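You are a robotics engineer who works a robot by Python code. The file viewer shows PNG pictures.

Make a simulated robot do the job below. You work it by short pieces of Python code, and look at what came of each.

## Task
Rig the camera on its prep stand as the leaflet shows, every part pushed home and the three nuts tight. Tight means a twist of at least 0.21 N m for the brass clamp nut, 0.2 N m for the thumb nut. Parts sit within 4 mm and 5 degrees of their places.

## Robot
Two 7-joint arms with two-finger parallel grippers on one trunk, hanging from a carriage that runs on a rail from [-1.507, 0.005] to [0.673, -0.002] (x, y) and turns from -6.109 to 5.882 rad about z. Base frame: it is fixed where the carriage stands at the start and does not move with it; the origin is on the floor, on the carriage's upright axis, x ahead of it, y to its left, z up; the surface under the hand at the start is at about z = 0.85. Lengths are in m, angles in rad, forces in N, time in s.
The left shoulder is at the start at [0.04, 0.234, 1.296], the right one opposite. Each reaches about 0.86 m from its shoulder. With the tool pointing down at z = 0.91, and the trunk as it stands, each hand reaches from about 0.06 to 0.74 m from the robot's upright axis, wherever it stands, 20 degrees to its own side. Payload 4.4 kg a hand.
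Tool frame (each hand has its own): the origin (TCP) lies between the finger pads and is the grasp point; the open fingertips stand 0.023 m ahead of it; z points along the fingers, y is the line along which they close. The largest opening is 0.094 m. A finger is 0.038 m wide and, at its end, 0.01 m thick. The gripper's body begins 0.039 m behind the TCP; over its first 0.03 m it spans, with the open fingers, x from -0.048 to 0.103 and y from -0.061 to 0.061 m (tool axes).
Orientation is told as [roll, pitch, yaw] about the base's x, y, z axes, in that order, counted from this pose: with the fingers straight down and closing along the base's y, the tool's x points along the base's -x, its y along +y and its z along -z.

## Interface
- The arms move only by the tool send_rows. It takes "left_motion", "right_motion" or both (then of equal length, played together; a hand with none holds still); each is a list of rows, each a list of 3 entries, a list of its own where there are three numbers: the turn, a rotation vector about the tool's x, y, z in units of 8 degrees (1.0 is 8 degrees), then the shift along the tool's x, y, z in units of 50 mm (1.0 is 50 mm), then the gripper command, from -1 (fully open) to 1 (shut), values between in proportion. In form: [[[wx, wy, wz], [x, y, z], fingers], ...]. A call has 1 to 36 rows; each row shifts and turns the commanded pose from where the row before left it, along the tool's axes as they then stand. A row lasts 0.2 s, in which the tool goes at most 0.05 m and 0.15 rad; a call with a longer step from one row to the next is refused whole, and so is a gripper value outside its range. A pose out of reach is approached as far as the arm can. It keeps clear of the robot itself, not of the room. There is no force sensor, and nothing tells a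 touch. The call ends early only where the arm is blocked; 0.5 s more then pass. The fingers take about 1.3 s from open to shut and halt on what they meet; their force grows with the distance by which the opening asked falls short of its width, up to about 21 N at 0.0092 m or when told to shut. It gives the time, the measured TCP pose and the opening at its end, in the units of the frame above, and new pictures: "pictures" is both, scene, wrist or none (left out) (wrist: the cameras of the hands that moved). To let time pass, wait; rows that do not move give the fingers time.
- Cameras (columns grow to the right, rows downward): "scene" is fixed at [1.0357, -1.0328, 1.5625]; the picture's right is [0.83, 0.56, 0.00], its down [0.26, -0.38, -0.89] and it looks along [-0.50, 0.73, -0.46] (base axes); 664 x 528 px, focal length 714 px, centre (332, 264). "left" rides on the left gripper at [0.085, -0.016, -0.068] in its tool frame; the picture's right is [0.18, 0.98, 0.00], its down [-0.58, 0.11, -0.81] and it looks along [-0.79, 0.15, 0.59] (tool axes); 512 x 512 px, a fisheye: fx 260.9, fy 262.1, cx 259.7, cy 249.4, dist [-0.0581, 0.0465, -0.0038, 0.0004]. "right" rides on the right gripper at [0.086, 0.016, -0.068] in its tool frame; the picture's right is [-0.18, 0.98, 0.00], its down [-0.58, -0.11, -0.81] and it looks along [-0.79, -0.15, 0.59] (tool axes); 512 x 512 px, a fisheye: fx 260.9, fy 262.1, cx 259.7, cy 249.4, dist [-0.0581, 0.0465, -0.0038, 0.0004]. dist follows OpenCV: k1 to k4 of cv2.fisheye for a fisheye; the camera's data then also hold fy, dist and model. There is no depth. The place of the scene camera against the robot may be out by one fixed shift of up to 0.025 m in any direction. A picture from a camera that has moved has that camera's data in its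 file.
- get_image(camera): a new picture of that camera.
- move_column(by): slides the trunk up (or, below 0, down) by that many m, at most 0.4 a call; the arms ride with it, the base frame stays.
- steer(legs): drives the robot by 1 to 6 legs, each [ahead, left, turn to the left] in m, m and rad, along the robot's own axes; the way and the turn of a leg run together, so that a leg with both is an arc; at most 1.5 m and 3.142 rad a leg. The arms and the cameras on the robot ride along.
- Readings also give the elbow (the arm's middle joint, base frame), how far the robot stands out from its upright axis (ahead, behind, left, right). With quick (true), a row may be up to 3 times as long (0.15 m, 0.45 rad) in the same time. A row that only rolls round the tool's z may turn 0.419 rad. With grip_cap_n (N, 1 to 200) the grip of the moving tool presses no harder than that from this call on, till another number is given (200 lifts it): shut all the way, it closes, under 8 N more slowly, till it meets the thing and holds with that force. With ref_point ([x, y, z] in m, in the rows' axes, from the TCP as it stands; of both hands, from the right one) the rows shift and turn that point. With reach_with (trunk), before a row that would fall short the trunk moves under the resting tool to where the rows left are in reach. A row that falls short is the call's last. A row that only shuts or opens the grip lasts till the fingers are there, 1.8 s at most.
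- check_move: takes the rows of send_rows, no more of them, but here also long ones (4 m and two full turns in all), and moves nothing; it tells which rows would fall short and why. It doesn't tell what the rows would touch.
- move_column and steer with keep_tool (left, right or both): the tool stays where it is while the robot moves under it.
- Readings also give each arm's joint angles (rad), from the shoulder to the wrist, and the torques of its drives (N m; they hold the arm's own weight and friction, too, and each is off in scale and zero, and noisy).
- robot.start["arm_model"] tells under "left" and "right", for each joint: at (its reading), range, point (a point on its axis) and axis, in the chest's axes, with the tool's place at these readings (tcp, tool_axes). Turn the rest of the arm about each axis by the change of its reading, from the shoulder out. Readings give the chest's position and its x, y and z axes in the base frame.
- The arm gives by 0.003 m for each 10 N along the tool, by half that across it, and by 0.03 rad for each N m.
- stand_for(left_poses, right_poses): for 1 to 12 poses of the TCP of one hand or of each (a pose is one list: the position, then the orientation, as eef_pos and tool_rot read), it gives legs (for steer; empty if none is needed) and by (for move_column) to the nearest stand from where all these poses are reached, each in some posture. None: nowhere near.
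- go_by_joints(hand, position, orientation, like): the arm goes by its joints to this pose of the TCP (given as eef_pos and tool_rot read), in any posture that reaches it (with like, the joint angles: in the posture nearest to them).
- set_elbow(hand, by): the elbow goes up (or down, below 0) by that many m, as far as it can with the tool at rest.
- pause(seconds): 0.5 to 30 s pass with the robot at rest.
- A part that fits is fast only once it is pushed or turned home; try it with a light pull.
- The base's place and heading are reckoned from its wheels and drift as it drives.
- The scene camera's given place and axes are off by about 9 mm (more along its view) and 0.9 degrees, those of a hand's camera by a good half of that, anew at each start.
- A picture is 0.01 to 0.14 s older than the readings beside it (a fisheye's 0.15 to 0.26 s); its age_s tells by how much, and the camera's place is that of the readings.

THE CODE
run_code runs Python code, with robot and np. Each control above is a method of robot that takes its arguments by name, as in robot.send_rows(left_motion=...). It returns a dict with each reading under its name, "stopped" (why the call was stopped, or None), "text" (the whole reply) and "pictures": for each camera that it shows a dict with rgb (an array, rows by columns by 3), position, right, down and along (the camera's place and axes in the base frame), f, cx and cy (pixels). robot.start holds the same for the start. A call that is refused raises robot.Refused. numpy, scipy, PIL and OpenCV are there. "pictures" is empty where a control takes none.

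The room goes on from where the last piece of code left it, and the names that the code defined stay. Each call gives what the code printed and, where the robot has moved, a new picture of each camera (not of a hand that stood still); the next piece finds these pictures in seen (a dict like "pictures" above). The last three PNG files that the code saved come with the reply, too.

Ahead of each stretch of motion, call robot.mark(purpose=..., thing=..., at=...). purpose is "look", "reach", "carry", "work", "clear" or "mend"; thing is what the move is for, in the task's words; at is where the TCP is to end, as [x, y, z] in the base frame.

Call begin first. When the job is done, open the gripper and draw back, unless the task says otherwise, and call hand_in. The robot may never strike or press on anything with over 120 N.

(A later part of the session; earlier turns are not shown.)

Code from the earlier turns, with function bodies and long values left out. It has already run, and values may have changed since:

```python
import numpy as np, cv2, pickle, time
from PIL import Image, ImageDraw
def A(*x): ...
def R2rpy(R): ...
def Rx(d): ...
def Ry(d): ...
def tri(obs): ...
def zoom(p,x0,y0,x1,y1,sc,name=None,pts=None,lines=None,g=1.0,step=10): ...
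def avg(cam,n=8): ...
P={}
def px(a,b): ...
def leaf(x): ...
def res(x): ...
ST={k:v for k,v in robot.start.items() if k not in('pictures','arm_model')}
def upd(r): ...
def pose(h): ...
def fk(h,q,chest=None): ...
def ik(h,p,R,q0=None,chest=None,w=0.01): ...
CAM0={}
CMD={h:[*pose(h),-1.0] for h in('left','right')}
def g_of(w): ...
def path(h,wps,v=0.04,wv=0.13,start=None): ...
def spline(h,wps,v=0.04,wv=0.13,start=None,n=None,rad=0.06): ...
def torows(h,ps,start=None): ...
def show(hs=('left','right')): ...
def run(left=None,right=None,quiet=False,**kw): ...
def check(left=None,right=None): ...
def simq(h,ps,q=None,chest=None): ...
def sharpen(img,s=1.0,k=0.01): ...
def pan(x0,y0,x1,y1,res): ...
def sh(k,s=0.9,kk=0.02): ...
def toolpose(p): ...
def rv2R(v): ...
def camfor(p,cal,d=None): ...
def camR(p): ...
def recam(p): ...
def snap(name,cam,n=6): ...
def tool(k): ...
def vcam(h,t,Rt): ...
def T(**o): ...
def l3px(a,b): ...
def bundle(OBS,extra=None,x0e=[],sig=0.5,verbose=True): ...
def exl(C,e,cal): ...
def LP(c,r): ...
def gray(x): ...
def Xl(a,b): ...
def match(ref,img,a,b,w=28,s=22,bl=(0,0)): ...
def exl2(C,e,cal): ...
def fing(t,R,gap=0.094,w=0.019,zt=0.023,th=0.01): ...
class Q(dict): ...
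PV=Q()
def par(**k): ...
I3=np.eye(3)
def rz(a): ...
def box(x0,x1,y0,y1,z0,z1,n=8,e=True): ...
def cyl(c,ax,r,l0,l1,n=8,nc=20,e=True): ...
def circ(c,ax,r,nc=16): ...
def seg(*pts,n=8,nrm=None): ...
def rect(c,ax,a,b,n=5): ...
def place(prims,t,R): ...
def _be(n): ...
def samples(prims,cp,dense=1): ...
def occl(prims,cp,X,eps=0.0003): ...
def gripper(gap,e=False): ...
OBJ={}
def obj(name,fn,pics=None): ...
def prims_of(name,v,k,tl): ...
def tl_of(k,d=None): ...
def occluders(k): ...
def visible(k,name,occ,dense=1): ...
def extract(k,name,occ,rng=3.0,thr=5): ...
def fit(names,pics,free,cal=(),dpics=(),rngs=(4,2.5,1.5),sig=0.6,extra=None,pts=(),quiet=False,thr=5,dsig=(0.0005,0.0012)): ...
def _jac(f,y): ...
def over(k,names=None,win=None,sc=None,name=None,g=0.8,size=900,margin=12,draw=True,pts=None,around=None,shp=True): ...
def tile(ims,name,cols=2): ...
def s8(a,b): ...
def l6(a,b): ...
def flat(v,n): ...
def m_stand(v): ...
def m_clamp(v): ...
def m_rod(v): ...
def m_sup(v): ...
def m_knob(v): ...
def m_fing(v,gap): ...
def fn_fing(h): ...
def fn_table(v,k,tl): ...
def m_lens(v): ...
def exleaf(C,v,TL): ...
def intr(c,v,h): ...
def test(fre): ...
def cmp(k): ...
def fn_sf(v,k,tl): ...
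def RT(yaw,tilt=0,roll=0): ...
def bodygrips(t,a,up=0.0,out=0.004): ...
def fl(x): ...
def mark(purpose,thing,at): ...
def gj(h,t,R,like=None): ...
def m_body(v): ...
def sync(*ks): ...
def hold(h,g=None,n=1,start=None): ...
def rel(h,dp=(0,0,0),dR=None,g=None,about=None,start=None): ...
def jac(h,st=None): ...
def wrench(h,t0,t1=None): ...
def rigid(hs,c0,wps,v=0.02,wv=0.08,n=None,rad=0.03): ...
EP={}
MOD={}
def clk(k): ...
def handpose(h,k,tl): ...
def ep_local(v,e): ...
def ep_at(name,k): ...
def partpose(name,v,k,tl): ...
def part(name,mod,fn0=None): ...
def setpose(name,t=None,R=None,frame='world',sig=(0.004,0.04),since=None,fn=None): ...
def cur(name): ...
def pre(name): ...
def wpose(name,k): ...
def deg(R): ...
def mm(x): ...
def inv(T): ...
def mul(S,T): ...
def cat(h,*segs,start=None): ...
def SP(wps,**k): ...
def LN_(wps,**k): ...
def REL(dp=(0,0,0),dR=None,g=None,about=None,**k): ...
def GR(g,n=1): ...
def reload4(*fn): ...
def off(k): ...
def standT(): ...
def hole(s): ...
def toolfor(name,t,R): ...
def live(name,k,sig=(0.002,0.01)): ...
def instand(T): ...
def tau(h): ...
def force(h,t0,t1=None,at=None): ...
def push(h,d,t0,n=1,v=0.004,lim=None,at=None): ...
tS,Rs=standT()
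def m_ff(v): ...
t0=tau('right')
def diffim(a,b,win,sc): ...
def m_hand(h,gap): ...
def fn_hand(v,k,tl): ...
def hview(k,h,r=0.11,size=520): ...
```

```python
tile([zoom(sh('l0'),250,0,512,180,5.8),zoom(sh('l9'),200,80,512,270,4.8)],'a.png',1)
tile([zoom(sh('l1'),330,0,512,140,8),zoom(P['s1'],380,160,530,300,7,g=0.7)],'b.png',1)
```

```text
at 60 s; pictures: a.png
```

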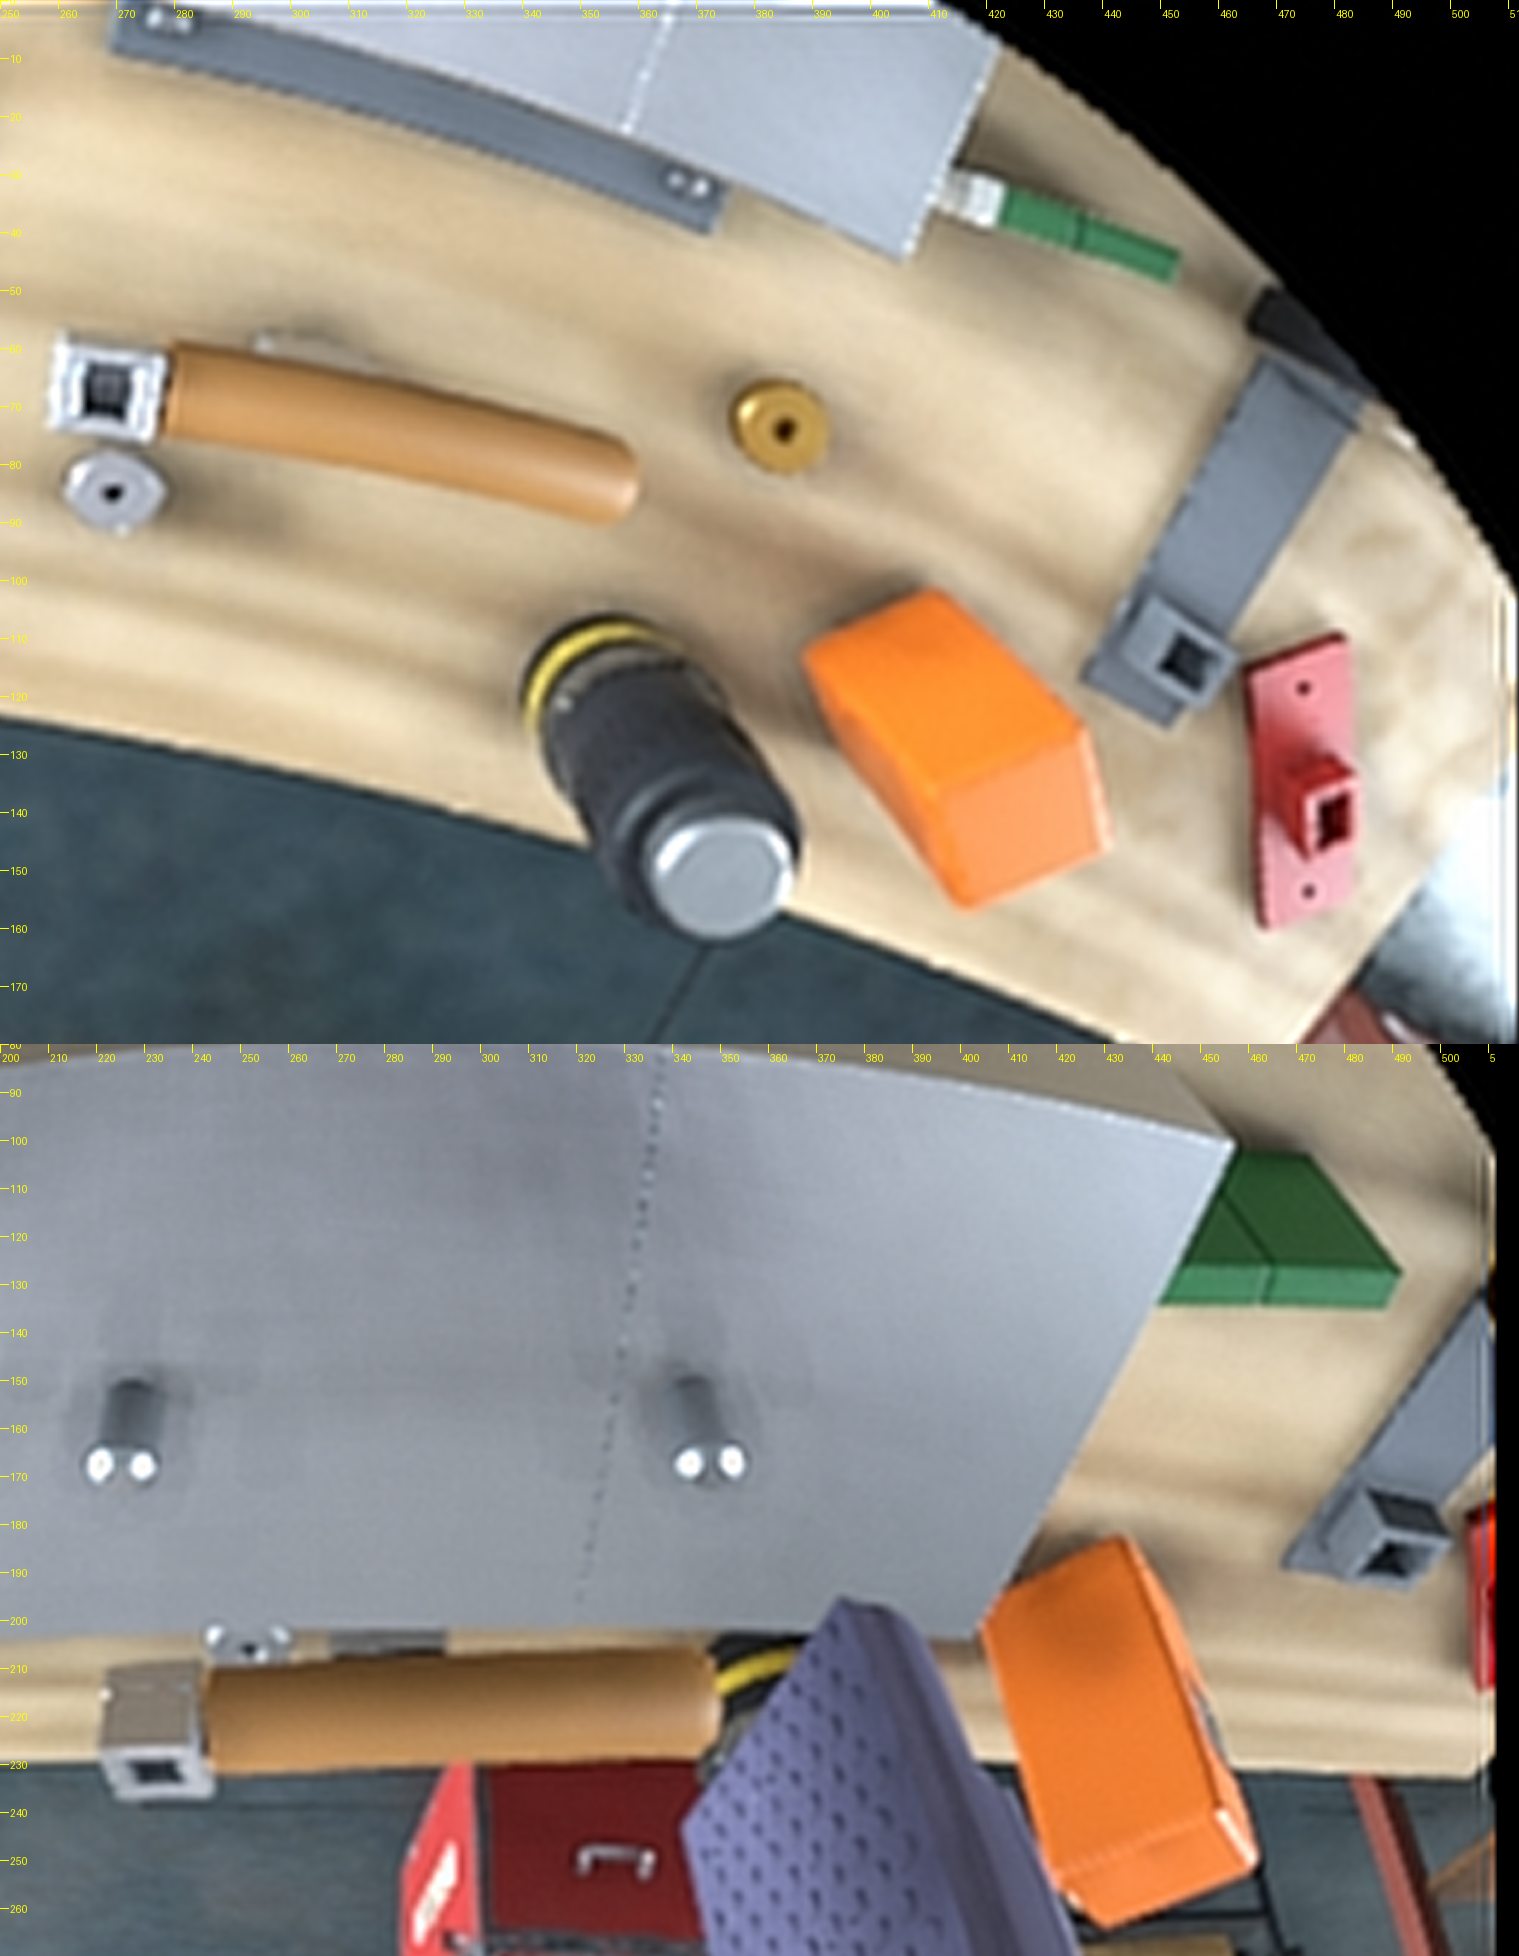

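```python
def a0(a,b): return (250+a/5.8,b/5.8)
def a9(a,b): return (200+a/4.8,80+(b-1044)/4.8)
print('bat top A',T(l0=a0(935,790),l9=a9(1058,1880)))
print('bat top B',T(l0=a0(1085,728),l9=a9(1222,1808)))
print('bat top C',T(l0=a0(1112,848),l9=a9(1258,1860)))
print('bat top D',T(l0=a0(965,910),l9=a9(1105,1928)))
print('bat bot',T(l0=a0(803,655),l9=a9(982,1628)),T(l0=a0(935,587),l9=a9(1125,1535)))
print('card',T(l0=a0(1182,255),l9=a9(1403,1270)),T(l0=a0(1083,218),l9=a9(1272,1265)))
print('handle end',T(l0=a0(632,480),l9=a9(716,1703)))
print('holder',T(l0=a0(1185,660),l9=a9(1388,1560)))
print('tp holes',T(l0=a0(1304,688),l1=(440.3,91.3)),T(l0=a0(1309,891),l1=(446,122.5),s1=(507.3,214)),T(l0=a0(1330,818),l1=(447,110),s1=(488.6,208.5)))
tile([zoom(sh('l1'),330,0,512,140,8),zoom(P['s1'],380,160,530,300,7,g=0.7)],'c.png',1)
```

```text
bat top A (array([0.484 , 0.3094, 0.9464]), array([-0.2, -0. ,  0.2,  0.1]))
bat top B (array([0.4467, 0.3474, 0.9437]), array([-0.5, -0.1,  0.4,  0.1]))
bat top C (array([0.4774, 0.3837, 0.944 ]), array([-0.1, -0. ,  0.1,  0. ]))
bat top D (array([0.5162, 0.3438, 0.9475]), array([ 0.5,  0.1, -0.4, -0.2]))
bat bot (array([0.4862, 0.3063, 0.8589]), array([ 0.9,  0.2, -0.7, -0.2])) (array([0.4456, 0.3453, 0.8509]), array([ 0.8,  0.2, -0.7, -0.2]))
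card (array([0.3078, 0.3398, 0.8911]), array([ 0.,  0., -0., -0.])) (array([0.3151, 0.3045, 0.8911]), array([-0.1, -0. ,  0. ,  0. ]))
handle end (array([0.4389, 0.1976, 0.9211]), array([-0.1, -0. ,  0.1,  0. ]))
holder (array([0.4229, 0.4394, 0.8681]), array([-0.3, -0. ,  0.2,  0.1]))
tp holes (array([0.4078, 0.5057, 0.8619]), array([-0.1,  0.2,  0.2, -0.2])) (array([0.48  , 0.584 , 0.8563]), array([-0.3, -0.2,  0.2,  0.1,  0.1, -0.2])) (array([0.4436, 0.5455, 0.8753]), array([ 0.1, -0. , -0.1,  0.2, -0.1,  0.1]))
at 60 s; pictures: none, as the robot has not moved
```

```python
par(bax=(0.481,.01),bay=(0.346,.01),baa=(np.radians(134),.08),b_w=(0.027,.003),b_d=(0.023,.003),b_h=(0.095,.004),b_pw=(0.016,.004),b_pd=(0.006,.003),b_p0=(0.02,.008),b_p1=(0.08,.008))
def m_bat(v): return [box(-v.b_w,v.b_w,-v.b_d,v.b_d,0,v.b_h,n=10),box(-v.b_pw,v.b_pw,-v.b_d-v.b_pd,-v.b_d+0.001,v.b_p0,v.b_p1,e=False)]
part('bat',m_bat,lambda v:flat(v,'ba'))
par(hax=(0.4465,.01),hay=(0.115,.01),haa=(np.radians(5.2),.05),h_z=(0.070,.003),h_r=(0.012,.002),h_y0=(-0.037,.005),h_y1=(0.083,.005),h_sy=(-0.05,.005),h_sw=(0.0115,.002),h_s0=(0.058,.004),h_s1=(0.081,.003),h_hw=(0.006,.001),
    h_pw=(0.008,.002),h_pl=(0.016,.003),h_fw=(0.006,.002),h_fl=(0.012,.003),h_fh=(0.018,.004))
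def m_han(v): return [cyl((0,0,v.h_z),'y',v.h_r,v.h_y0,v.h_y1,n=14),box(-v.h_sw,v.h_sw,v.h_sy-v.h_sw,v.h_sy+v.h_sw,v.h_s0,v.h_s1,n=5),rect((0,v.h_sy,v.h_s1+1e-4),'z',v.h_hw,v.h_hw,n=3),box(-v.h_pw,v.h_pw,-v.h_pl,v.h_pl,v.h_fh,v.h_z,n=6),box(-v.h_fw,v.h_fw,-v.h_fl,v.h_fl,0,v.h_fh+0.001,n=4)]
part('han',m_han,lambda v:flat(v,'ha'))
par(cax=(0.320,.01),cay=(0.303,.01),caa=(np.radians(101.7),.08),d_l=(0.038,.003),d_w=(0.005,.001),d_h=(0.04,.003),d_c=(0.012,.004),d_cw=(0.006,.001),d_ch=(0.002,.002))
def m_card(v): return [box(-v.d_l+v.d_c-0.001,v.d_l,-v.d_w,v.d_w,v.d_ch,v.d_h,n=8),box(-v.d_l,-v.d_l+v.d_c,-v.d_cw,v.d_cw,0,v.d_h+v.d_ch,n=6)]
part('card',m_card,lambda v:flat(v,'ca'))
par(nbx=(0.4169,.005),nby=(0.2611,.005),nba=(0,.001),nb_r=(0.0145,.002),nb_h=(0.012,.002),nb_hr=(0.004,.0005))
def m_nb(v): return [cyl((0,0,0),'z',v.nb_r,0,v.nb_h,n=2,nc=24),circ((0,0,v.nb_h+1e-4),'z',v.nb_hr,nc=12)]
part('nb',m_nb,lambda v:flat(v,'nb'))
par(n1x=(0.4976,.005),n1y=(0.0787,.005),n1a=(0,.001),n2x=(0.155,.005),n2y=(0.053,.005),n2a=(0,.001),nt_r=(0.013,.002),nt_h=(0.012,.002),nt_hr=(0.003,.0005))
def m_nt(v): return [cyl((0,0,0),'z',v.nt_r,0,v.nt_h,n=2,nc=24),circ((0,0,v.nt_h+1e-4),'z',v.nt_hr,nc=10)]
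part('n1',m_nt,lambda v:flat(v,'n1')); part('n2',m_nt,lambda v:flat(v,'n2'))
par(tpx=(0.444,.01),tpy=(0.545,.01),tpa=(np.radians(-42.7),.06),p_l=(0.068,.004),p_w=(0.022,.003),p_h=(0.006,.002),p_sw=(0.011,.002),p_sl=(0.018,.003),p_sh=(0.024,.003),p_hw=(0.006,.002),p_hl=(0.012,.003),p_hr=(0.0032,.0005))
def m_top(v): return [box(-v.p_w,v.p_w,-v.p_l,v.p_l,0,v.p_h,n=10),box(-v.p_sw,v.p_sw,-v.p_sl,v.p_sl,v.p_h-0.001,v.p_sh,n=5),rect((0,0,v.p_sh+1e-4),'z',v.p_hw,v.p_hl,n=4)]+[circ((0,s*0.052,v.p_h+1e-4),'z',v.p_hr,nc=8) for s in(-1,1)]
part('top',m_top,lambda v:flat(v,'tp'))
O,U,V=leaf([PV[f'L{i}'] for i in range(7)]); cw,ch=PV.L4,PV.L5; LO=O-U*5*cw-V*3*ch; LN=np.cross(V,U)
ROUGH={'leaflet':[dict(k='box',c=LO+U*2.5*cw+V*(1.5*ch-0.012)-LN*0.004,R=np.stack([U,V,-LN],1),h=A(0.212,0.155,0.004))],'table':[box(-0.115,0.585,-0.69,0.655,0.8,0.851)],
 'mon':[box(0.28,0.315,0.36,0.51,0.85,0.96),box(0.27,0.445,0.41,0.46,0.85,0.87)],'matte':place([box(-0.085,0.085,-0.115,0.0,0,0.185)],A(0.296,-0.428,0.85),rz(np.radians(-71))),
 'rests':[box(0.465,0.558,-0.432,-0.414,0.85,0.872),box(0.465,0.558,-0.252,-0.234,0.85,0.872)],'filters':[box(0.0,0.15,-0.48,-0.33,0.85,1.0)]}
def world(skip=()):
    W={}
    for n in EP:
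        if n in skip or not EP[n] or EP[n][-1]['frame']!='world': continue
        W[n]=[p for p in place(MOD[n](PV),*cur(n)) if p['k'] in('box','cyl')]
    W.update({n:p for n,p in ROUGH.items() if n not in skip}); return W
def sdf(p,X):
    x=(X-p['c'])@p['R']
    q=np.abs(x)-p['h'] if p['k']=='box' else np.stack([np.hypot(x[:,0],x[:,1])-p['r'],np.abs(x[:,2])-p['hl']],1)
    return np.linalg.norm(np.maximum(q,0),axis=1)+np.minimum(q.max(1),0)
def surf(prims,st=0.006):
    out=[]
    for p in prims:
        if p['k']=='box':
            g=[np.linspace(-a,a,int(2*a/st)+2) for a in p['h']]; x=np.stack(np.meshgrid(*g),-1).reshape(-1,3); x=x[(np.abs(np.abs(x)-p['h'])<1e-9).any(1)]
        elif p['k']=='cyl':
            th=np.linspace(0,6.283,int(6.3*p['r']/st)+8); zz=np.linspace(-p['hl'],p['hl'],int(2*p['hl']/st)+2)
            x=np.array([(p['r']*np.cos(a),p['r']*np.sin(a),z) for a in th for z in zz]+[(f*p['r']*np.cos(a),f*p['r']*np.sin(a),z) for a in th[::2] for f in(0.3,0.65) for z in zz[[0,-1]]])
        else: continue
        out.append(p['c']+x@p['R'].T)
    return np.concatenate(out)
def clear(h,ps,skip=(),held=None,gap=None,arm=True,top=4,other=None,q0=None,chest=None):
    """least distance of the hand (and what it holds, and the arm) to each thing along poses"""
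    W=world(skip); best={}; q=np.array(ST[h+'_joint angles']) if q0 is None else q0; cache={}; worst=0
    if other is not None: W['other hand']=place(m_hand('left' if h=='right' else 'right',0.094),*other[:2])
    hs=surf(place(MOD[held](PV),*cur(held)),0.004) if held else None
    for i,(t,R,g) in enumerate(ps):
        w=gap if gap is not None else (1-g)*0.047
        if w not in cache: cache[w]=surf(m_hand(h,w))
        sets={'hand':t+cache[w]@R.T}
        if held: sets['held']=t+hs@R.T
        if arm:
            q,e=ik(h,t,R,q,chest); worst=max(worst,e); pts=fk(h,q,chest)[2]; sets['arm']=np.linspace(pts[3],pts[5],20); rad=np.linspace(0.075,0.048,20)
        for n,pr in W.items():
            for sn,X in sets.items():
                d=min((sdf(p,X)-(rad if sn=='arm' else 0)).min() for p in pr)
                if d<best.get((n,sn),(9,))[0]: best[n,sn]=(d,i)
    print(h,[(f'{n}/{sn}',round(d*1000,1),i) for (n,sn),(d,i) in sorted(best.items(),key=lambda a:a[1][0])[:top]],'ik',round(worst,3),np.round(q,2) if arm else '')
fit(['bat','han','card','nb','n1','n2','top'],['s1','l0','l1','l2','l5','l9','r2','r3','r16'],['bax','bay','baa','hax','hay','haa','cax','cay','caa','nbx','nby','n1x','n1y','n2x','n2y','tpx','tpy','tpa'],rngs=(4,3))
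fit(['bat','han','card','nb','n1','n2','top'],['s1','l0','l1','l2','l5','l9','r2','r3','r16'],['ba*','b_*','ha*','h_*','ca*','d_*','nb*','n1*','n2*','nt_*','tp*','p_*'],rngs=(3,2))
tile([over('s1',['bat','han','card','nb','n1','top'],size=800),over('l0',['bat','han','card','nb','n1','top'],size=800)],'a.png')
tc,Rc=cur('clamp'); ca=np.degrees(PV.cla)
for tilt in(15,22,28):
    R=RT(ca+90,tilt); tip=tc+A(0,0,0.0025+0.019*np.sin(np.radians(tilt)))+Rc@A(0,0.006,0)
    clear('right',[(tip-R@A(0,0,0.023),R,-1)],skip=('clamp','table'))
for yaw in(-90,-60,-120):
    clear('left',[(A(PV.nbx,PV.nby,0.8765),RT(yaw),g_of(0.05))],skip=('nb','table'))
```

```text
bax=482.4(0.2) bay=343.4(0.2) baa=2353.9(8.6) hax=446.9(0.1) hay=114.5(0.1) haa=63.7(2.2) cax=320.2(0.1) cay=303.5(0.3) caa=1773.8(4.8) nbx=416.8(0.2) nby=262.2(0.3) n1x=496.3(0.2) n1y=78.7(0.2) n2x=151.7(0.2) n2y=53.1(0.2) tpx=444.5(0.2) tpy=545.9(0.3) tpa=-770.5(5.9)
n {'s1': 324, 'l0': 403, 'l1': 347, 'l2': 148, 'l5': 45, 'l9': 229, 'r2': 223, 'r3': 142, 'r16': 111} rms 0.88
bax=481.8(0.2) bay=342.5(0.3) baa=2401.0(9.3) b_w=27.9(0.2) b_d=23.2(0.3) b_h=97.1(0.3) b_pw=16.0(4.0) b_pd=6.0(3.0) b_p0=20.0(8.0) b_p1=80.0(8.0) hax=446.8(0.1) hay=119.7(0.7) haa=63.3(2.1) h_z=67.8(0.2) h_r=13.0(0.1) h_y0=-43.0(0.7) h_y1=76.3(0.8) h_sy=-54.8(0.7) h_sw=11.8(0.1) h_s0=57.8(0.3) h_s1=81.3(0.2) h_hw=5.7(0.2) h_pw=8.9(0.5) h_pl=14.7(0.7) h_fw=6.8(0.5) h_fl=9.2(1.1) h_fh=17.5(0.9) cax=319.7(0.1) cay=303.5(0.3) caa=1777.9(4.8) d_l=35.7(0.3) d_w=5.4(0.1) d_h=42.0(0.3) d_c=10.6(0.6) d_cw=6.5(0.2) d_ch=-0.5(0.7) nbx=416.7(0.3) nby=261.7(0.4) nba=-0.0(1.0) nb_r=14.7(0.3) nb_h=12.5(0.6) nb_hr=3.7(0.3) n1x=495.9(0.3) n1y=78.3(0.2) n1a=-0.0(1.0) n2x=152.5(0.2) n2y=53.4(0.2) n2a=-0.0(1.0) nt_r=12.4(0.1) nt_h=13.9(0.2) nt_hr=2.6(0.2) tpx=444.0(0.2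) tpy=544.8(0.5) tpa=-778.9(6.6) p_l=65.6(0.3) p_w=23.3(0.4) p_h=7.1(0.5) p_sw=12.3(0.5) p_sl=16.4(0.5) p_sh=23.9(0.5) p_hw=5.5(0.8) p_hl=11.0(1.1) p_hr=3.2(0.4)
n {'s1': 321, 'l0': 394, 'l1': 344, 'l2': 141, 'l5': 45, 'l9': 221, 'r2': 217, 'r3': 139, 'r16': 106} rms 0.58
right [('rodB/hand', np.float64(5.5), 0), ('stand/hand', np.float64(29.7), 0), ('knob/hand', np.float64(36.9), 0), ('han/hand', np.float64(51.1), 0)] ik 0.0 [ 0.91  0.3  -1.83  1.35  1.27 -1.07 -1.73]
right [('rodB/hand', np.float64(13.0), 0), ('knob/hand', np.float64(25.1), 0), ('stand/hand', np.float64(38.3), 0), ('han/hand', np.float64(51.1), 0)] ik 0.001 [ 0.85  0.29 -1.7   1.26  1.36 -1.17 -1.89]
right [('knob/hand', np.float64(14.4), 0), ('rodB/hand', np.float64(19.2), 0), ('stand/hand', np.float64(40.4), 0), ('han/hand', np.float64(51.1), 0)] ik 0.001 [ 0.81  0.27 -1.61  1.18  1.43 -1.26 -2.  ]
left [('stand/hand', np.float64(17.7), 0), ('han/hand', np.float64(18.5), 0), ('bat/hand', np.float64(26.1), 0), ('lens/hand', np.float64(27.6), 0)] ik 0.0 [ 0.73  0.74 -1.55  1.5   0.92 -1.02 -0.62]
left [('han/hand', np.float64(17.3), 0), ('stand/hand', np.float64(21.5), 0), ('bat/hand', np.float64(22.9), 0), ('lens/hand', np.float64(24.6), 0)] ik 0.0 [ 0.67  0.74 -1.45  1.5   0.89 -1.06 -0.14]
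left [('bat/hand', np.float64(-10.4), 0), ('han/hand', np.float64(17.0), 0), ('lens/hand', np.float64(22.7), 0), ('stand/hand', np.float64(24.3), 0)] ik 0.001 [ 0.8   0.74 -1.66  1.5   0.95 -0.97 -1.11]
at 60 s; pictures: a.png
```

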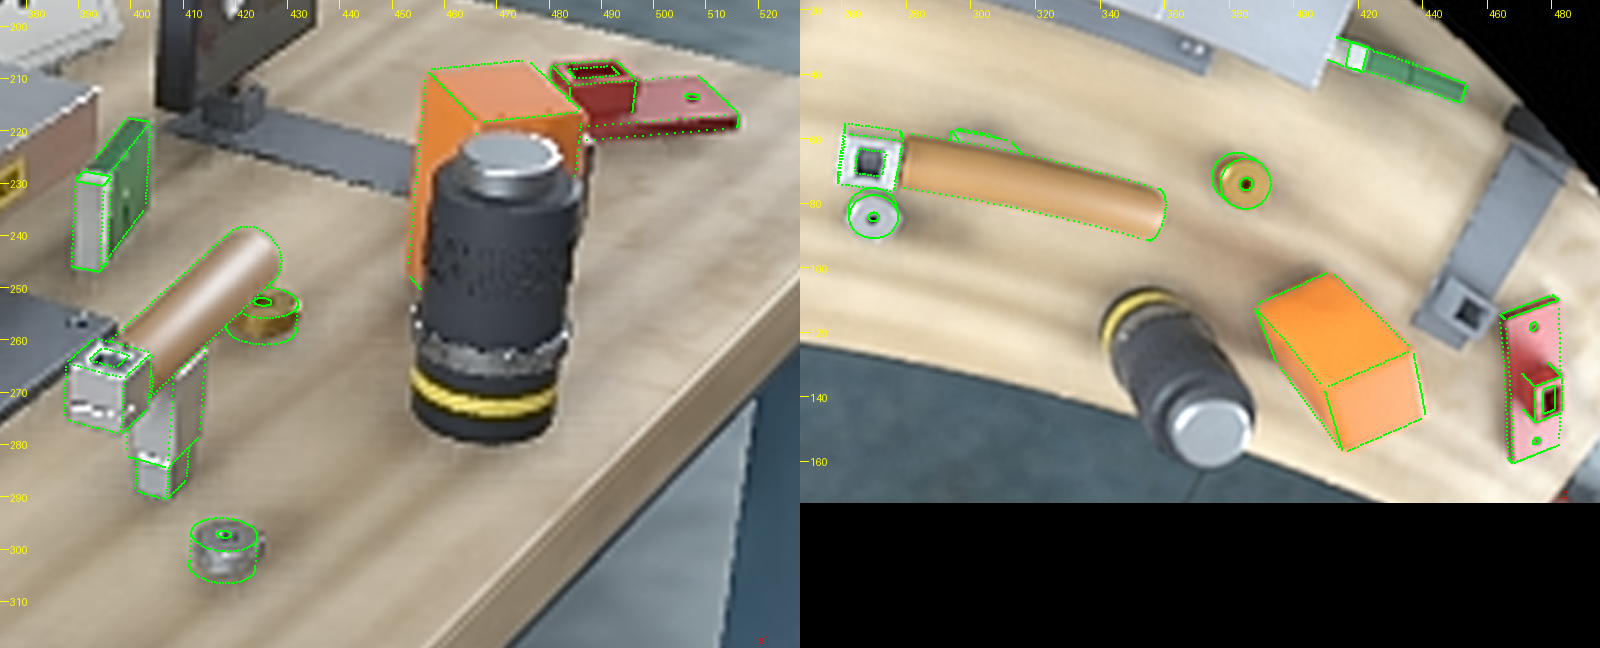

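```python
Rcl=RT(ca+90,20); gC=tc+A(0,0,0.0025+0.019*np.sin(np.radians(20)))+Rc@A(0,0.005,0)-Rcl@A(0,0,0.023)
o=A(0.001,0,0)
pr=cat('right',REL((0,-0.004,0.036),v=0.02),SP([(A(0.39,-0.05,1.0),RT(135,12),-1),(gC-o-Rcl[:,2]*0.07,Rcl,-1)],v=0.03),LN_([(gC-o-Rcl[:,2]*0.028,Rcl)],v=0.016))
gN=A(PV.nbx,PV.nby,0.8765); RN=RT(-82)
pl=cat('left',SP([(A(0.40,0.245,1.02),RT(-70,2),g_of(0.05)),(gN+A(-0.002,0,0.10),RN)],v=0.03),LN_([(gN+A(-0.002,0,0.035),RN)],v=0.017))
print(len(pl),len(pr)); clear('right',pr[2:],skip=('clamp',)); clear('left',pl,skip=('nb',))
```

```text
14 16
right [('rodB/hand', np.float64(11.4), 8), ('rodA/hand', np.float64(19.4), 0), ('table/hand', np.float64(28.8), 13), ('stand/hand', np.float64(39.7), 13)] ik 0.0 [ 1.    0.31 -1.88  1.35  1.46 -1.08 -1.81]
left [('stand/hand', np.float64(13.8), 13), ('bat/hand', np.float64(25.9), 13), ('lens/hand', np.float64(26.7), 13), ('han/hand', np.float64(28.2), 13)] ik 0.0 [ 0.77  0.79 -1.54  1.62  0.93 -1.09 -0.45]
at 60 s; pictures: none, as the robot has not moved
```

```python
mark('reach','clamp bar and brass clamp nut',gC)
run(left=pl,right=pr)
snap('l14','left'); snap('r17','right')
fit(['clamp','rodA','rodB','stand','body'],['r17'],[],dpics=['r17'],rngs=(6,3,2),dsig=(0.0015,0.004))
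fit(['nb','han','stand','lens','card','bat'],['l14'],[],dpics=['l14'],rngs=(6,3,2),dsig=(0.0015,0.004))
fit(['nb'],['l14','l0','l1','s1'],['nbx','nby','nb_*'],rngs=(4,2))
print('clamp in tool',mm(mul(inv(tool('r17')),cur('clamp'))[0]),'nut in tool',mm(mul(inv(tool('l14')),cur('nb'))[0]))
for k in('l14','r17'): print(mm(off(k)[0]),deg(off(k)[1]))
tile([over('l14',['nb','han','stand','lens','card'],size=800),over('r17',['clamp','rodB','stand'],size=800)],'a.png')
```

```text
t 64.1 chest [0.0001, 0.0002, 1.446]
left pos [0.4142 0.2614 0.9123] err mm [-0.5 -0.3  0.8] deg [-0.02  0.11  0.12] gap 0.0504 
   q [0.775, 0.796, -1.552, 1.623, 0.934, -1.08, -0.443] tau [14.8, 7.01, 9.74, 2.75, -0.12, 0.13, 0.02] elbow [0.2383, 0.4809, 1.2446]
right pos [ 0.3947 -0.0525  0.9089] err mm [ 0.2 -0.5  1. ] deg [ 0.21 -0.06 -0.11] gap 0.0939 
   q [1.012, 0.304, -1.899, 1.356, 1.48, -1.063, -1.801] tau [19.13, 0.75, 6.21, 2.51, 0.23, -0.04, 0.06] elbow [0.3459, -0.3188, 1.2448]

r17 [ 1.1 -0.4 -0.4  0.1  0.5  0. ]; n {'r17': 132} rms 0.43

l14 [ 3.2  1.1 -1.6  5.6  0.1 -4.8]; n {'l14': 211} rms 0.72
nbx=417.2(0.1) nby=262.0(0.2) nb_r=14.7(0.1) nb_h=12.6(0.3) nb_hr=4.0(0.1)
n {'l14': 43, 'l0': 39, 'l1': 30, 's1': 26} rms 0.53
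clamp in tool [ 8.1 -0.  58.7] nut in tool [-1.1 -0.3 59.4]
[ 2.6  1.1 -1.1] [ 0.22  0.01 -0.19]
[ 1.  -0.2  1. ] [ 0.15 -0.04 -0.2 ]
at 64 s; pictures: scene, right, left, a.png
```

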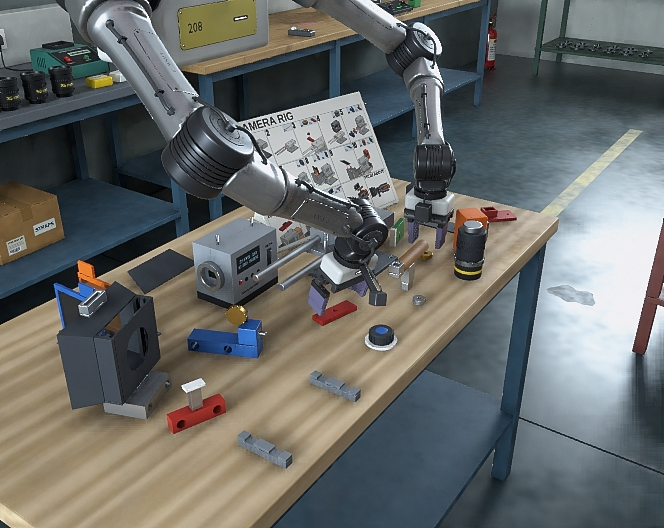

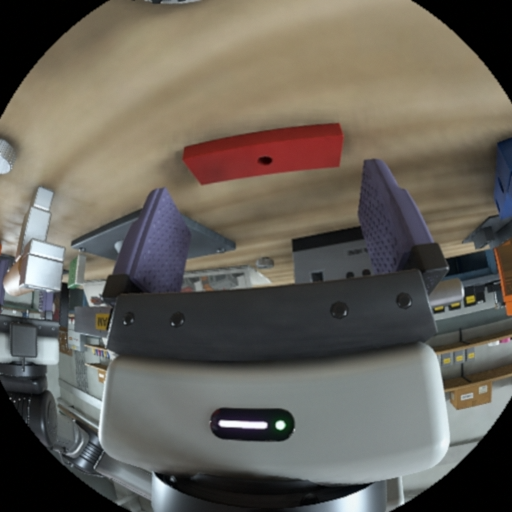

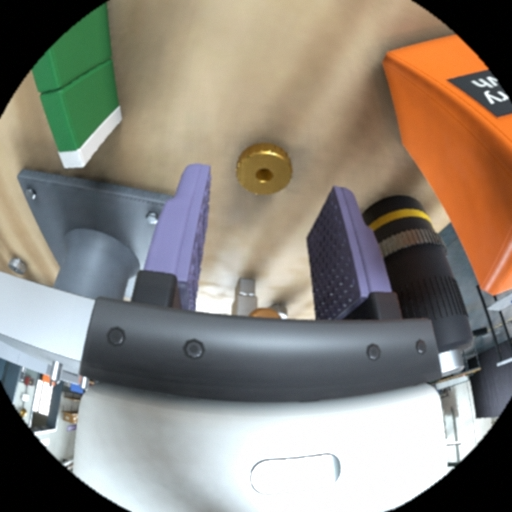

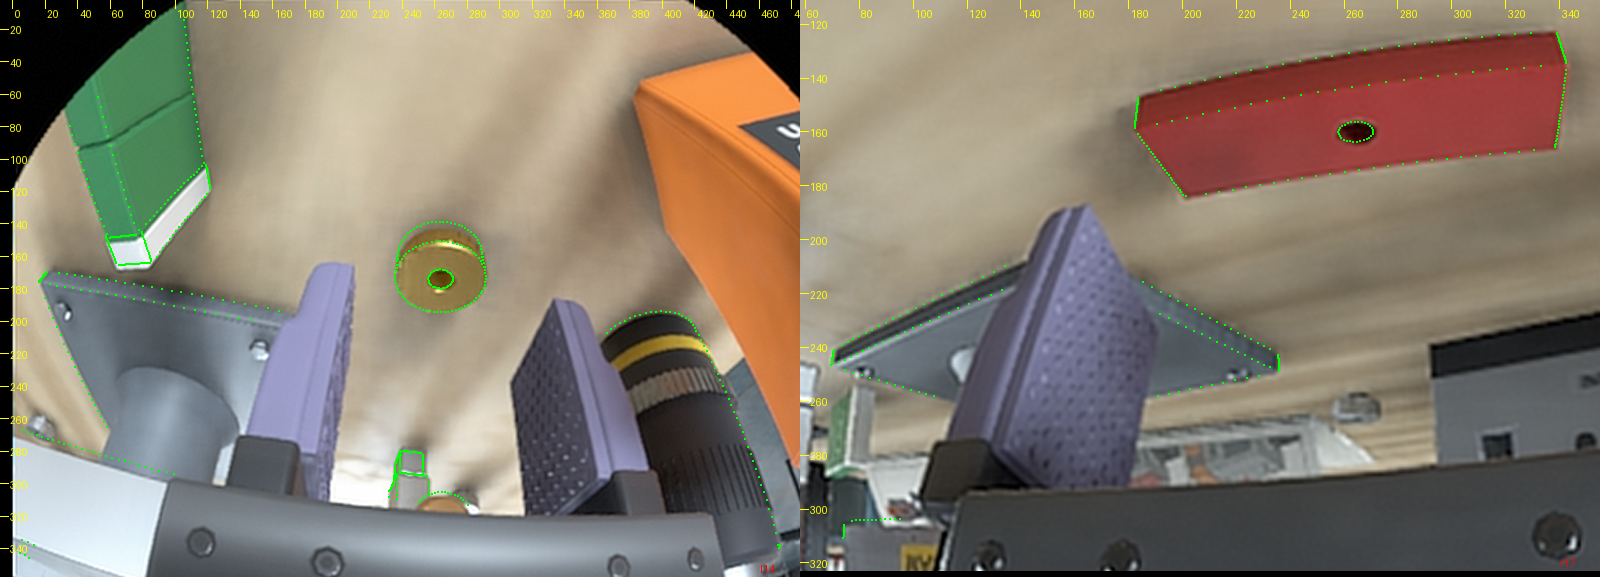

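```python
def RELT(dt,g=None,**k): return lambda s:path('left',[(s[0]+s[1]@np.asarray(dt,float),s[1],g)],start=list(s),**k)
run(left=cat('left',RELT((-0.001,-0.0003,0.0338),g=g_of(0.042),v=0.012)),right=cat('right',RELT((0,0,0.029),v=0.010)))
snap('l15','left',4); snap('r18','right',4)
fit(['clamp','stand','body'],['r18'],[],dpics=['r18'],rngs=(6,3,2),dsig=(0.0015,0.004))
fit(['nb','han','stand','lens','card','bat'],['l15'],[],dpics=['l15'],rngs=(6,3,2),dsig=(0.0015,0.004))
print('clamp in tool',mm(mul(inv(tool('r18')),cur('clamp'))[0]),'nut in tool',mm(mul(inv(tool('l15')),cur('nb'))[0]))
tile([over('l15',['nb'],size=700,margin=40),over('r18',['clamp'],size=800,margin=40)],'a.png')
```

```text
t 65.3 chest [-0.001, 0.0001, 1.4457]
left pos [0.4124 0.2606 0.8787] err mm [-2.2 -0.1  1. ] deg [0.   0.   0.12] gap 0.0421 
   q [0.735, 0.745, -1.559, 1.517, 0.918, -1.019, -0.469] tau [14.19, 6.91, 9.07, 2.81, -0.17, 0.22, 0.04] elbow [0.2394, 0.4641, 1.227]
right pos [ 0.3846 -0.0486  0.8804] err mm [-0.3  0.9 -0.2] deg [ 0.22 -0.24 -0.19] gap 0.0939 
   q [0.97, 0.269, -1.929, 1.286, 1.475, -1.016, -1.822] tau [17.41, 0.5, 5.77, 2.28, 0.21, 0.0, 0.04] elbow [0.3358, -0.3042, 1.2292]

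r18 [-0.   0.6 -1.2  0.4  2.1 -1.5]; n {'r18': 113} rms 0.51

l15 [  2.7   0.7  -1.8  -2.7  -3.6 -10.4]; n {'l15': 147} rms 0.64
clamp in tool [ 9.4  0.7 27.5] nut in tool [ 0.1  1.3 26.2]
at 65 s; pictures: scene, right, left, a.png
```

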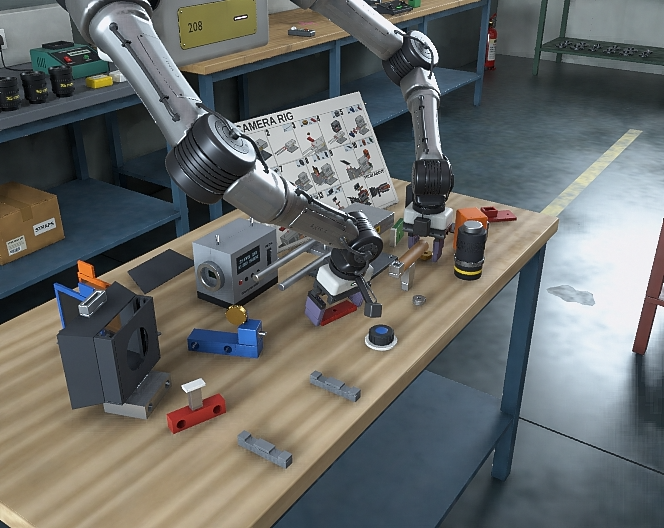

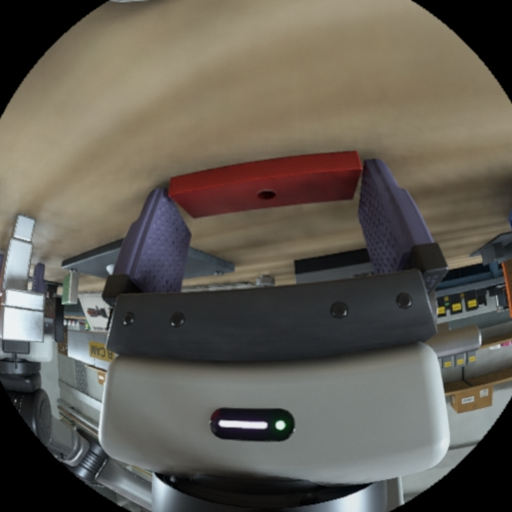

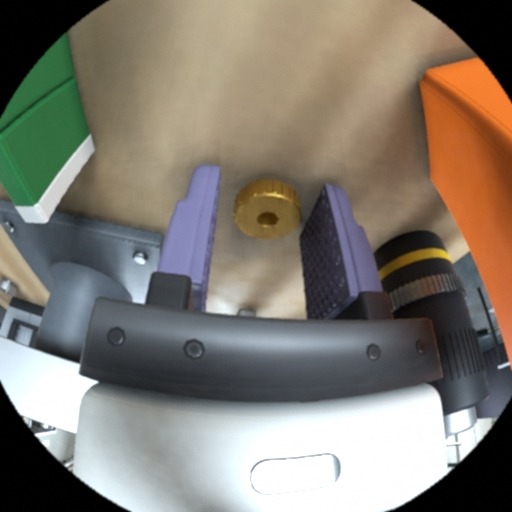

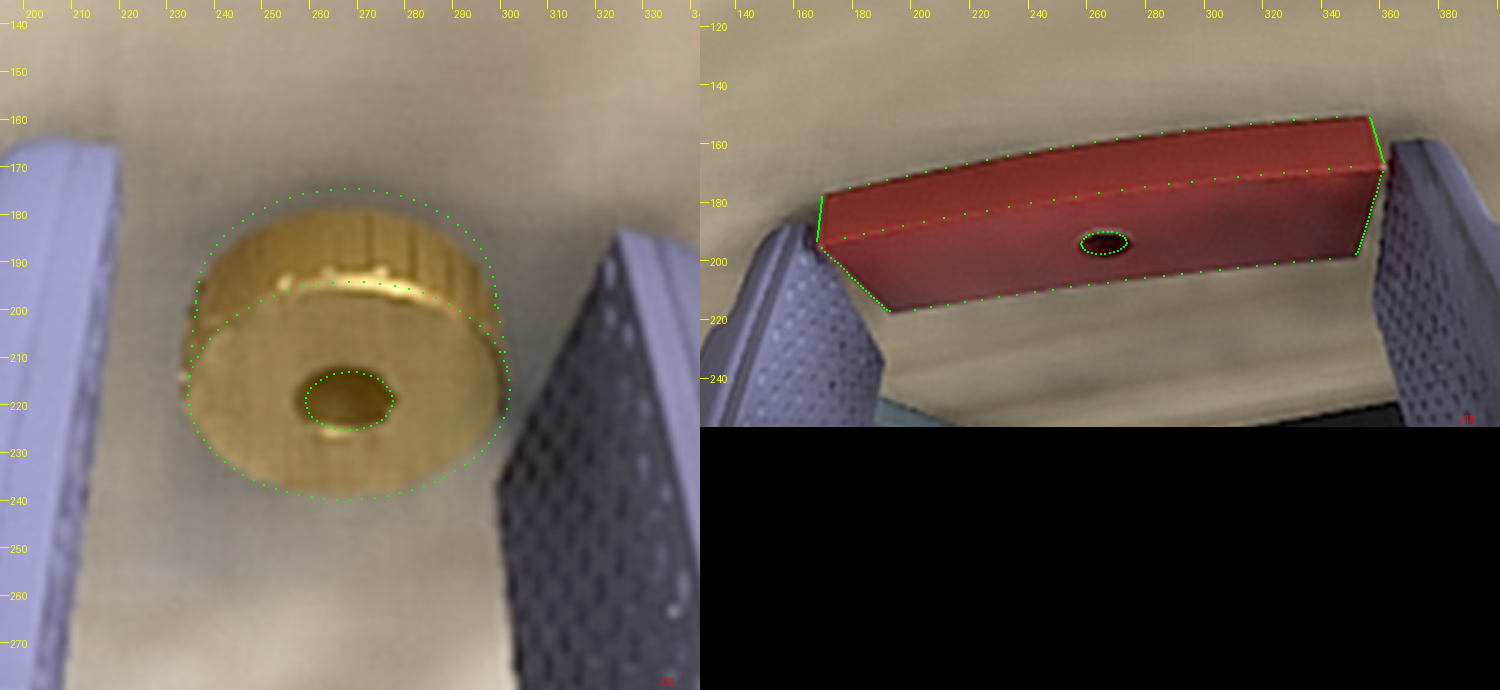

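```python
run(left=cat('left',GR(1)),right=cat('right',GR(1)))
snap('l16','left',4); snap('r19','right',4)
f1=setpose('clamp',*mul(inv(tool('r18')),cur('clamp')),frame='right',sig=(0.002,0.02))
fit(['clamp'],['r19'],[f1],rngs=(4,2,1.5)); print(mm(cur('clamp')[0]),cur('clamp')[1])
tgt=toolfor('clamp',tS+Rs@A(0,PV.s_sy,PV.s_sh+0.009),Rs)
print(tgt[0],np.degrees(R2rpy(tgt[1])))
o=A(0.0012,0,0)
pr=cat('right',RELT((0,0,-0.03),v=0.015),SP([(A(0.415,-0.055,1.0),Rcl),(A(0.39,-0.03,1.035),RT(140,20)),(tgt[0]-o+A(0,-0.003,0.014),tgt[1])],v=0.03,wv=0.12),LN_([(tgt[0]-o,tgt[1])],v=0.008))
pl=cat('left',REL((0,0,0.03),v=0.015),SP([(gN+A(-0.002,0,0.13),RN),(A(0.36,0.22,1.04),RT(-50))],v=0.03))
clear('right',pr[1:],held='clamp',skip=('table',)); clear('left',pl,skip=('nb','table'),other=tgt)
```

```text
t 66.7 chest [-0.0011, 0.0001, 1.4457]
left pos [0.4119 0.2608 0.8784] err mm [-2.7  0.1  0.7] deg [0.   0.   0.12] gap 0.0282 
   q [0.735, 0.745, -1.56, 1.517, 0.918, -1.019, -0.469] tau [14.41, 6.47, 9.11, 2.44, -0.04, 0.15, -0.02] elbow [0.2394, 0.4641, 1.227]
right pos [ 0.3842 -0.0488  0.8801] err mm [-0.7  0.7 -0.5] deg [ 0.22 -0.24 -0.19] gap 0.0875 
   q [0.969, 0.269, -1.929, 1.286, 1.473, -1.016, -1.822] tau [18.21, -0.01, 5.77, 1.96, 0.29, -0.13, 0.01] elbow [0.3358, -0.3042, 1.2292]
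clamp1_x=0.2(0.2) clamp1_y=-0.4(0.1) clamp1_z=-0.5(0.3) clamp1_rx=-4.4(8.9) clamp1_ry=-1.9(7.1) clamp1_rz=2.5(7.9)
n {'r19': 52} rms 0.42
[ 9.7  0.3 27. ] [[-0.0006 -0.9403 -0.3405]
 [-1.      0.0037 -0.0086]
 [ 0.0094  0.3404 -0.9402]]
[0.3051 0.0331 1.0126] [ -0.5257 -19.9044  89.7209]
right [('stand/held', np.float64(9.0), 17), ('stand/hand', np.float64(11.4), 17), ('rodB/hand', np.float64(22.9), 0), ('rodB/held', np.float64(31.3), 17)] ik 0.0 [ 0.89  0.38 -1.73  1.98  0.77 -1.13  0.13]
left [('stand/hand', np.float64(13.1), 0), ('han/hand', np.float64(19.6), 0), ('bat/hand', np.float64(25.9), 0), ('lens/hand', np.float64(26.9), 0)] ik 0.0 [ 0.8   0.91 -1.42  2.11  0.93 -1.41  0.34]
at 67 s; pictures: scene, right, left
```

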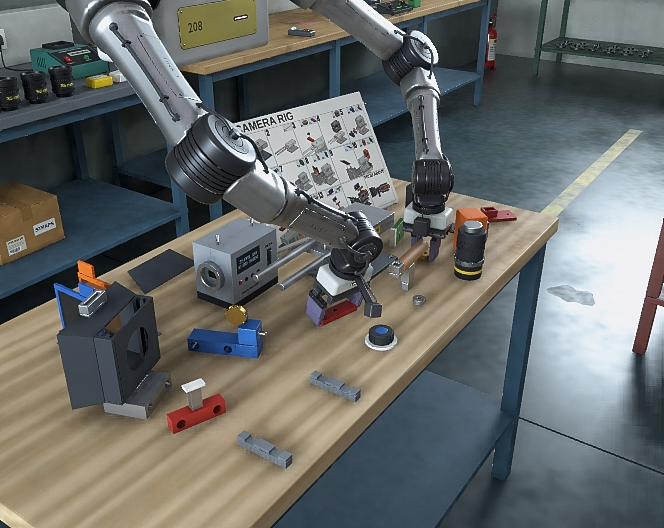

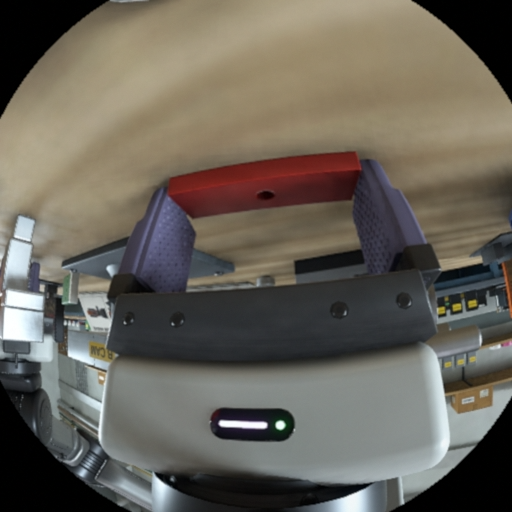

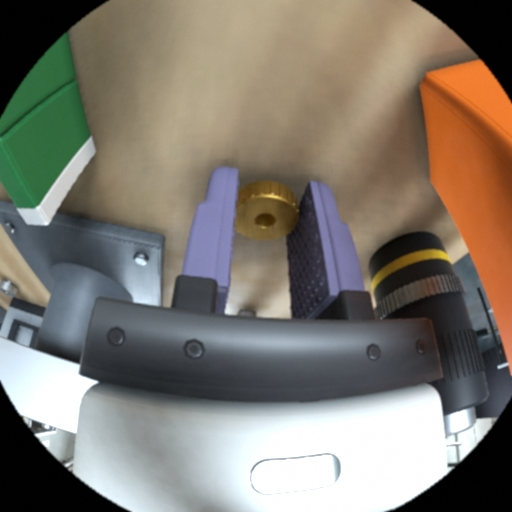

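```python
setpose('nb',A(0,0,0.0255),np.diag([1.,-1,-1]),frame='left',sig=(0.002,(0.02,0.02,1e-4)))
pl=cat('left',REL((0,0,0.03),v=0.015),SP([(gN+A(-0.002,0,0.13),RN),(A(0.345,0.185,1.04),RT(0))],v=0.03,wv=0.14))
print(len(pl),len(pr))
mark('carry','clamp bar',tgt[0])
run(left=pl,right=pr)
snap('l17','left'); snap('r20','right'); snap('s18','scene')
fit(['stand','rodA','rodB','body'],['r20','l17'],[],dpics=['r20','l17'],rngs=(6,3,2),dsig=(0.0015,0.004))
fit(['clamp'],['r20'],[f1],rngs=(4,2,1.5))
t,R=instand(wpose('clamp','r20')); print('clamp',mm(t),deg(R),'stud',mm(PV.s_sy))
tile([over('r20',['clamp','stand','rodA','rodB'],size=900),over('l17',['clamp','stand','rodA','rodB','nb'],size=700),over('s18',['clamp','stand'],size=600,around=(tS+A(0,-0.017,0.12),0.07))],'a.png')
```

```text
16 19
t 71.0 chest [-0.0011, 0.0, 1.4453]
left pos [0.3452 0.1835 1.0414] err mm [ 0.2 -1.5  1.4] deg [ 0.17 -0.06  0.06] gap 0.0 
   q [0.667, 0.808, -1.292, 2.14, 0.846, -1.55, 1.253] tau [12.52, 6.32, 9.18, 3.94, -0.03, 0.18, -0.03] elbow [0.2196, 0.4836, 1.2301]
right pos [0.3034 0.0334 1.0148] err mm [-0.5  0.3  2.2] deg [0.04 0.28 0.22] gap 0.0875 
   q [0.922, 0.377, -1.759, 1.979, 0.784, -1.114, 0.154] tau [15.19, -0.12, 6.67, 4.68, 0.03, 0.33, 0.01] elbow [0.3218, -0.3432, 1.2249]

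r20 [ 2.5  0.3 -0.9 -3.7 -1.9  1. ]; l17 [ 1.5  2.3 -1.4 -1.1 -2.9  3.2]; n {'r20': 160, 'l17': 64} rms 0.55
clamp1_x=-0.1(0.2) clamp1_y=-0.5(0.1) clamp1_z=-0.2(0.3) clamp1_rx=4.1(11.0) clamp1_ry=-5.4(9.9) clamp1_rz=2.0(9.1)
n {'r20': 53} rms 0.52
clamp [  1.3 -15.1 134.4] [-0.03 -0.3   0.11] stud -16.4
at 71 s; pictures: scene, right, left, a.png
```

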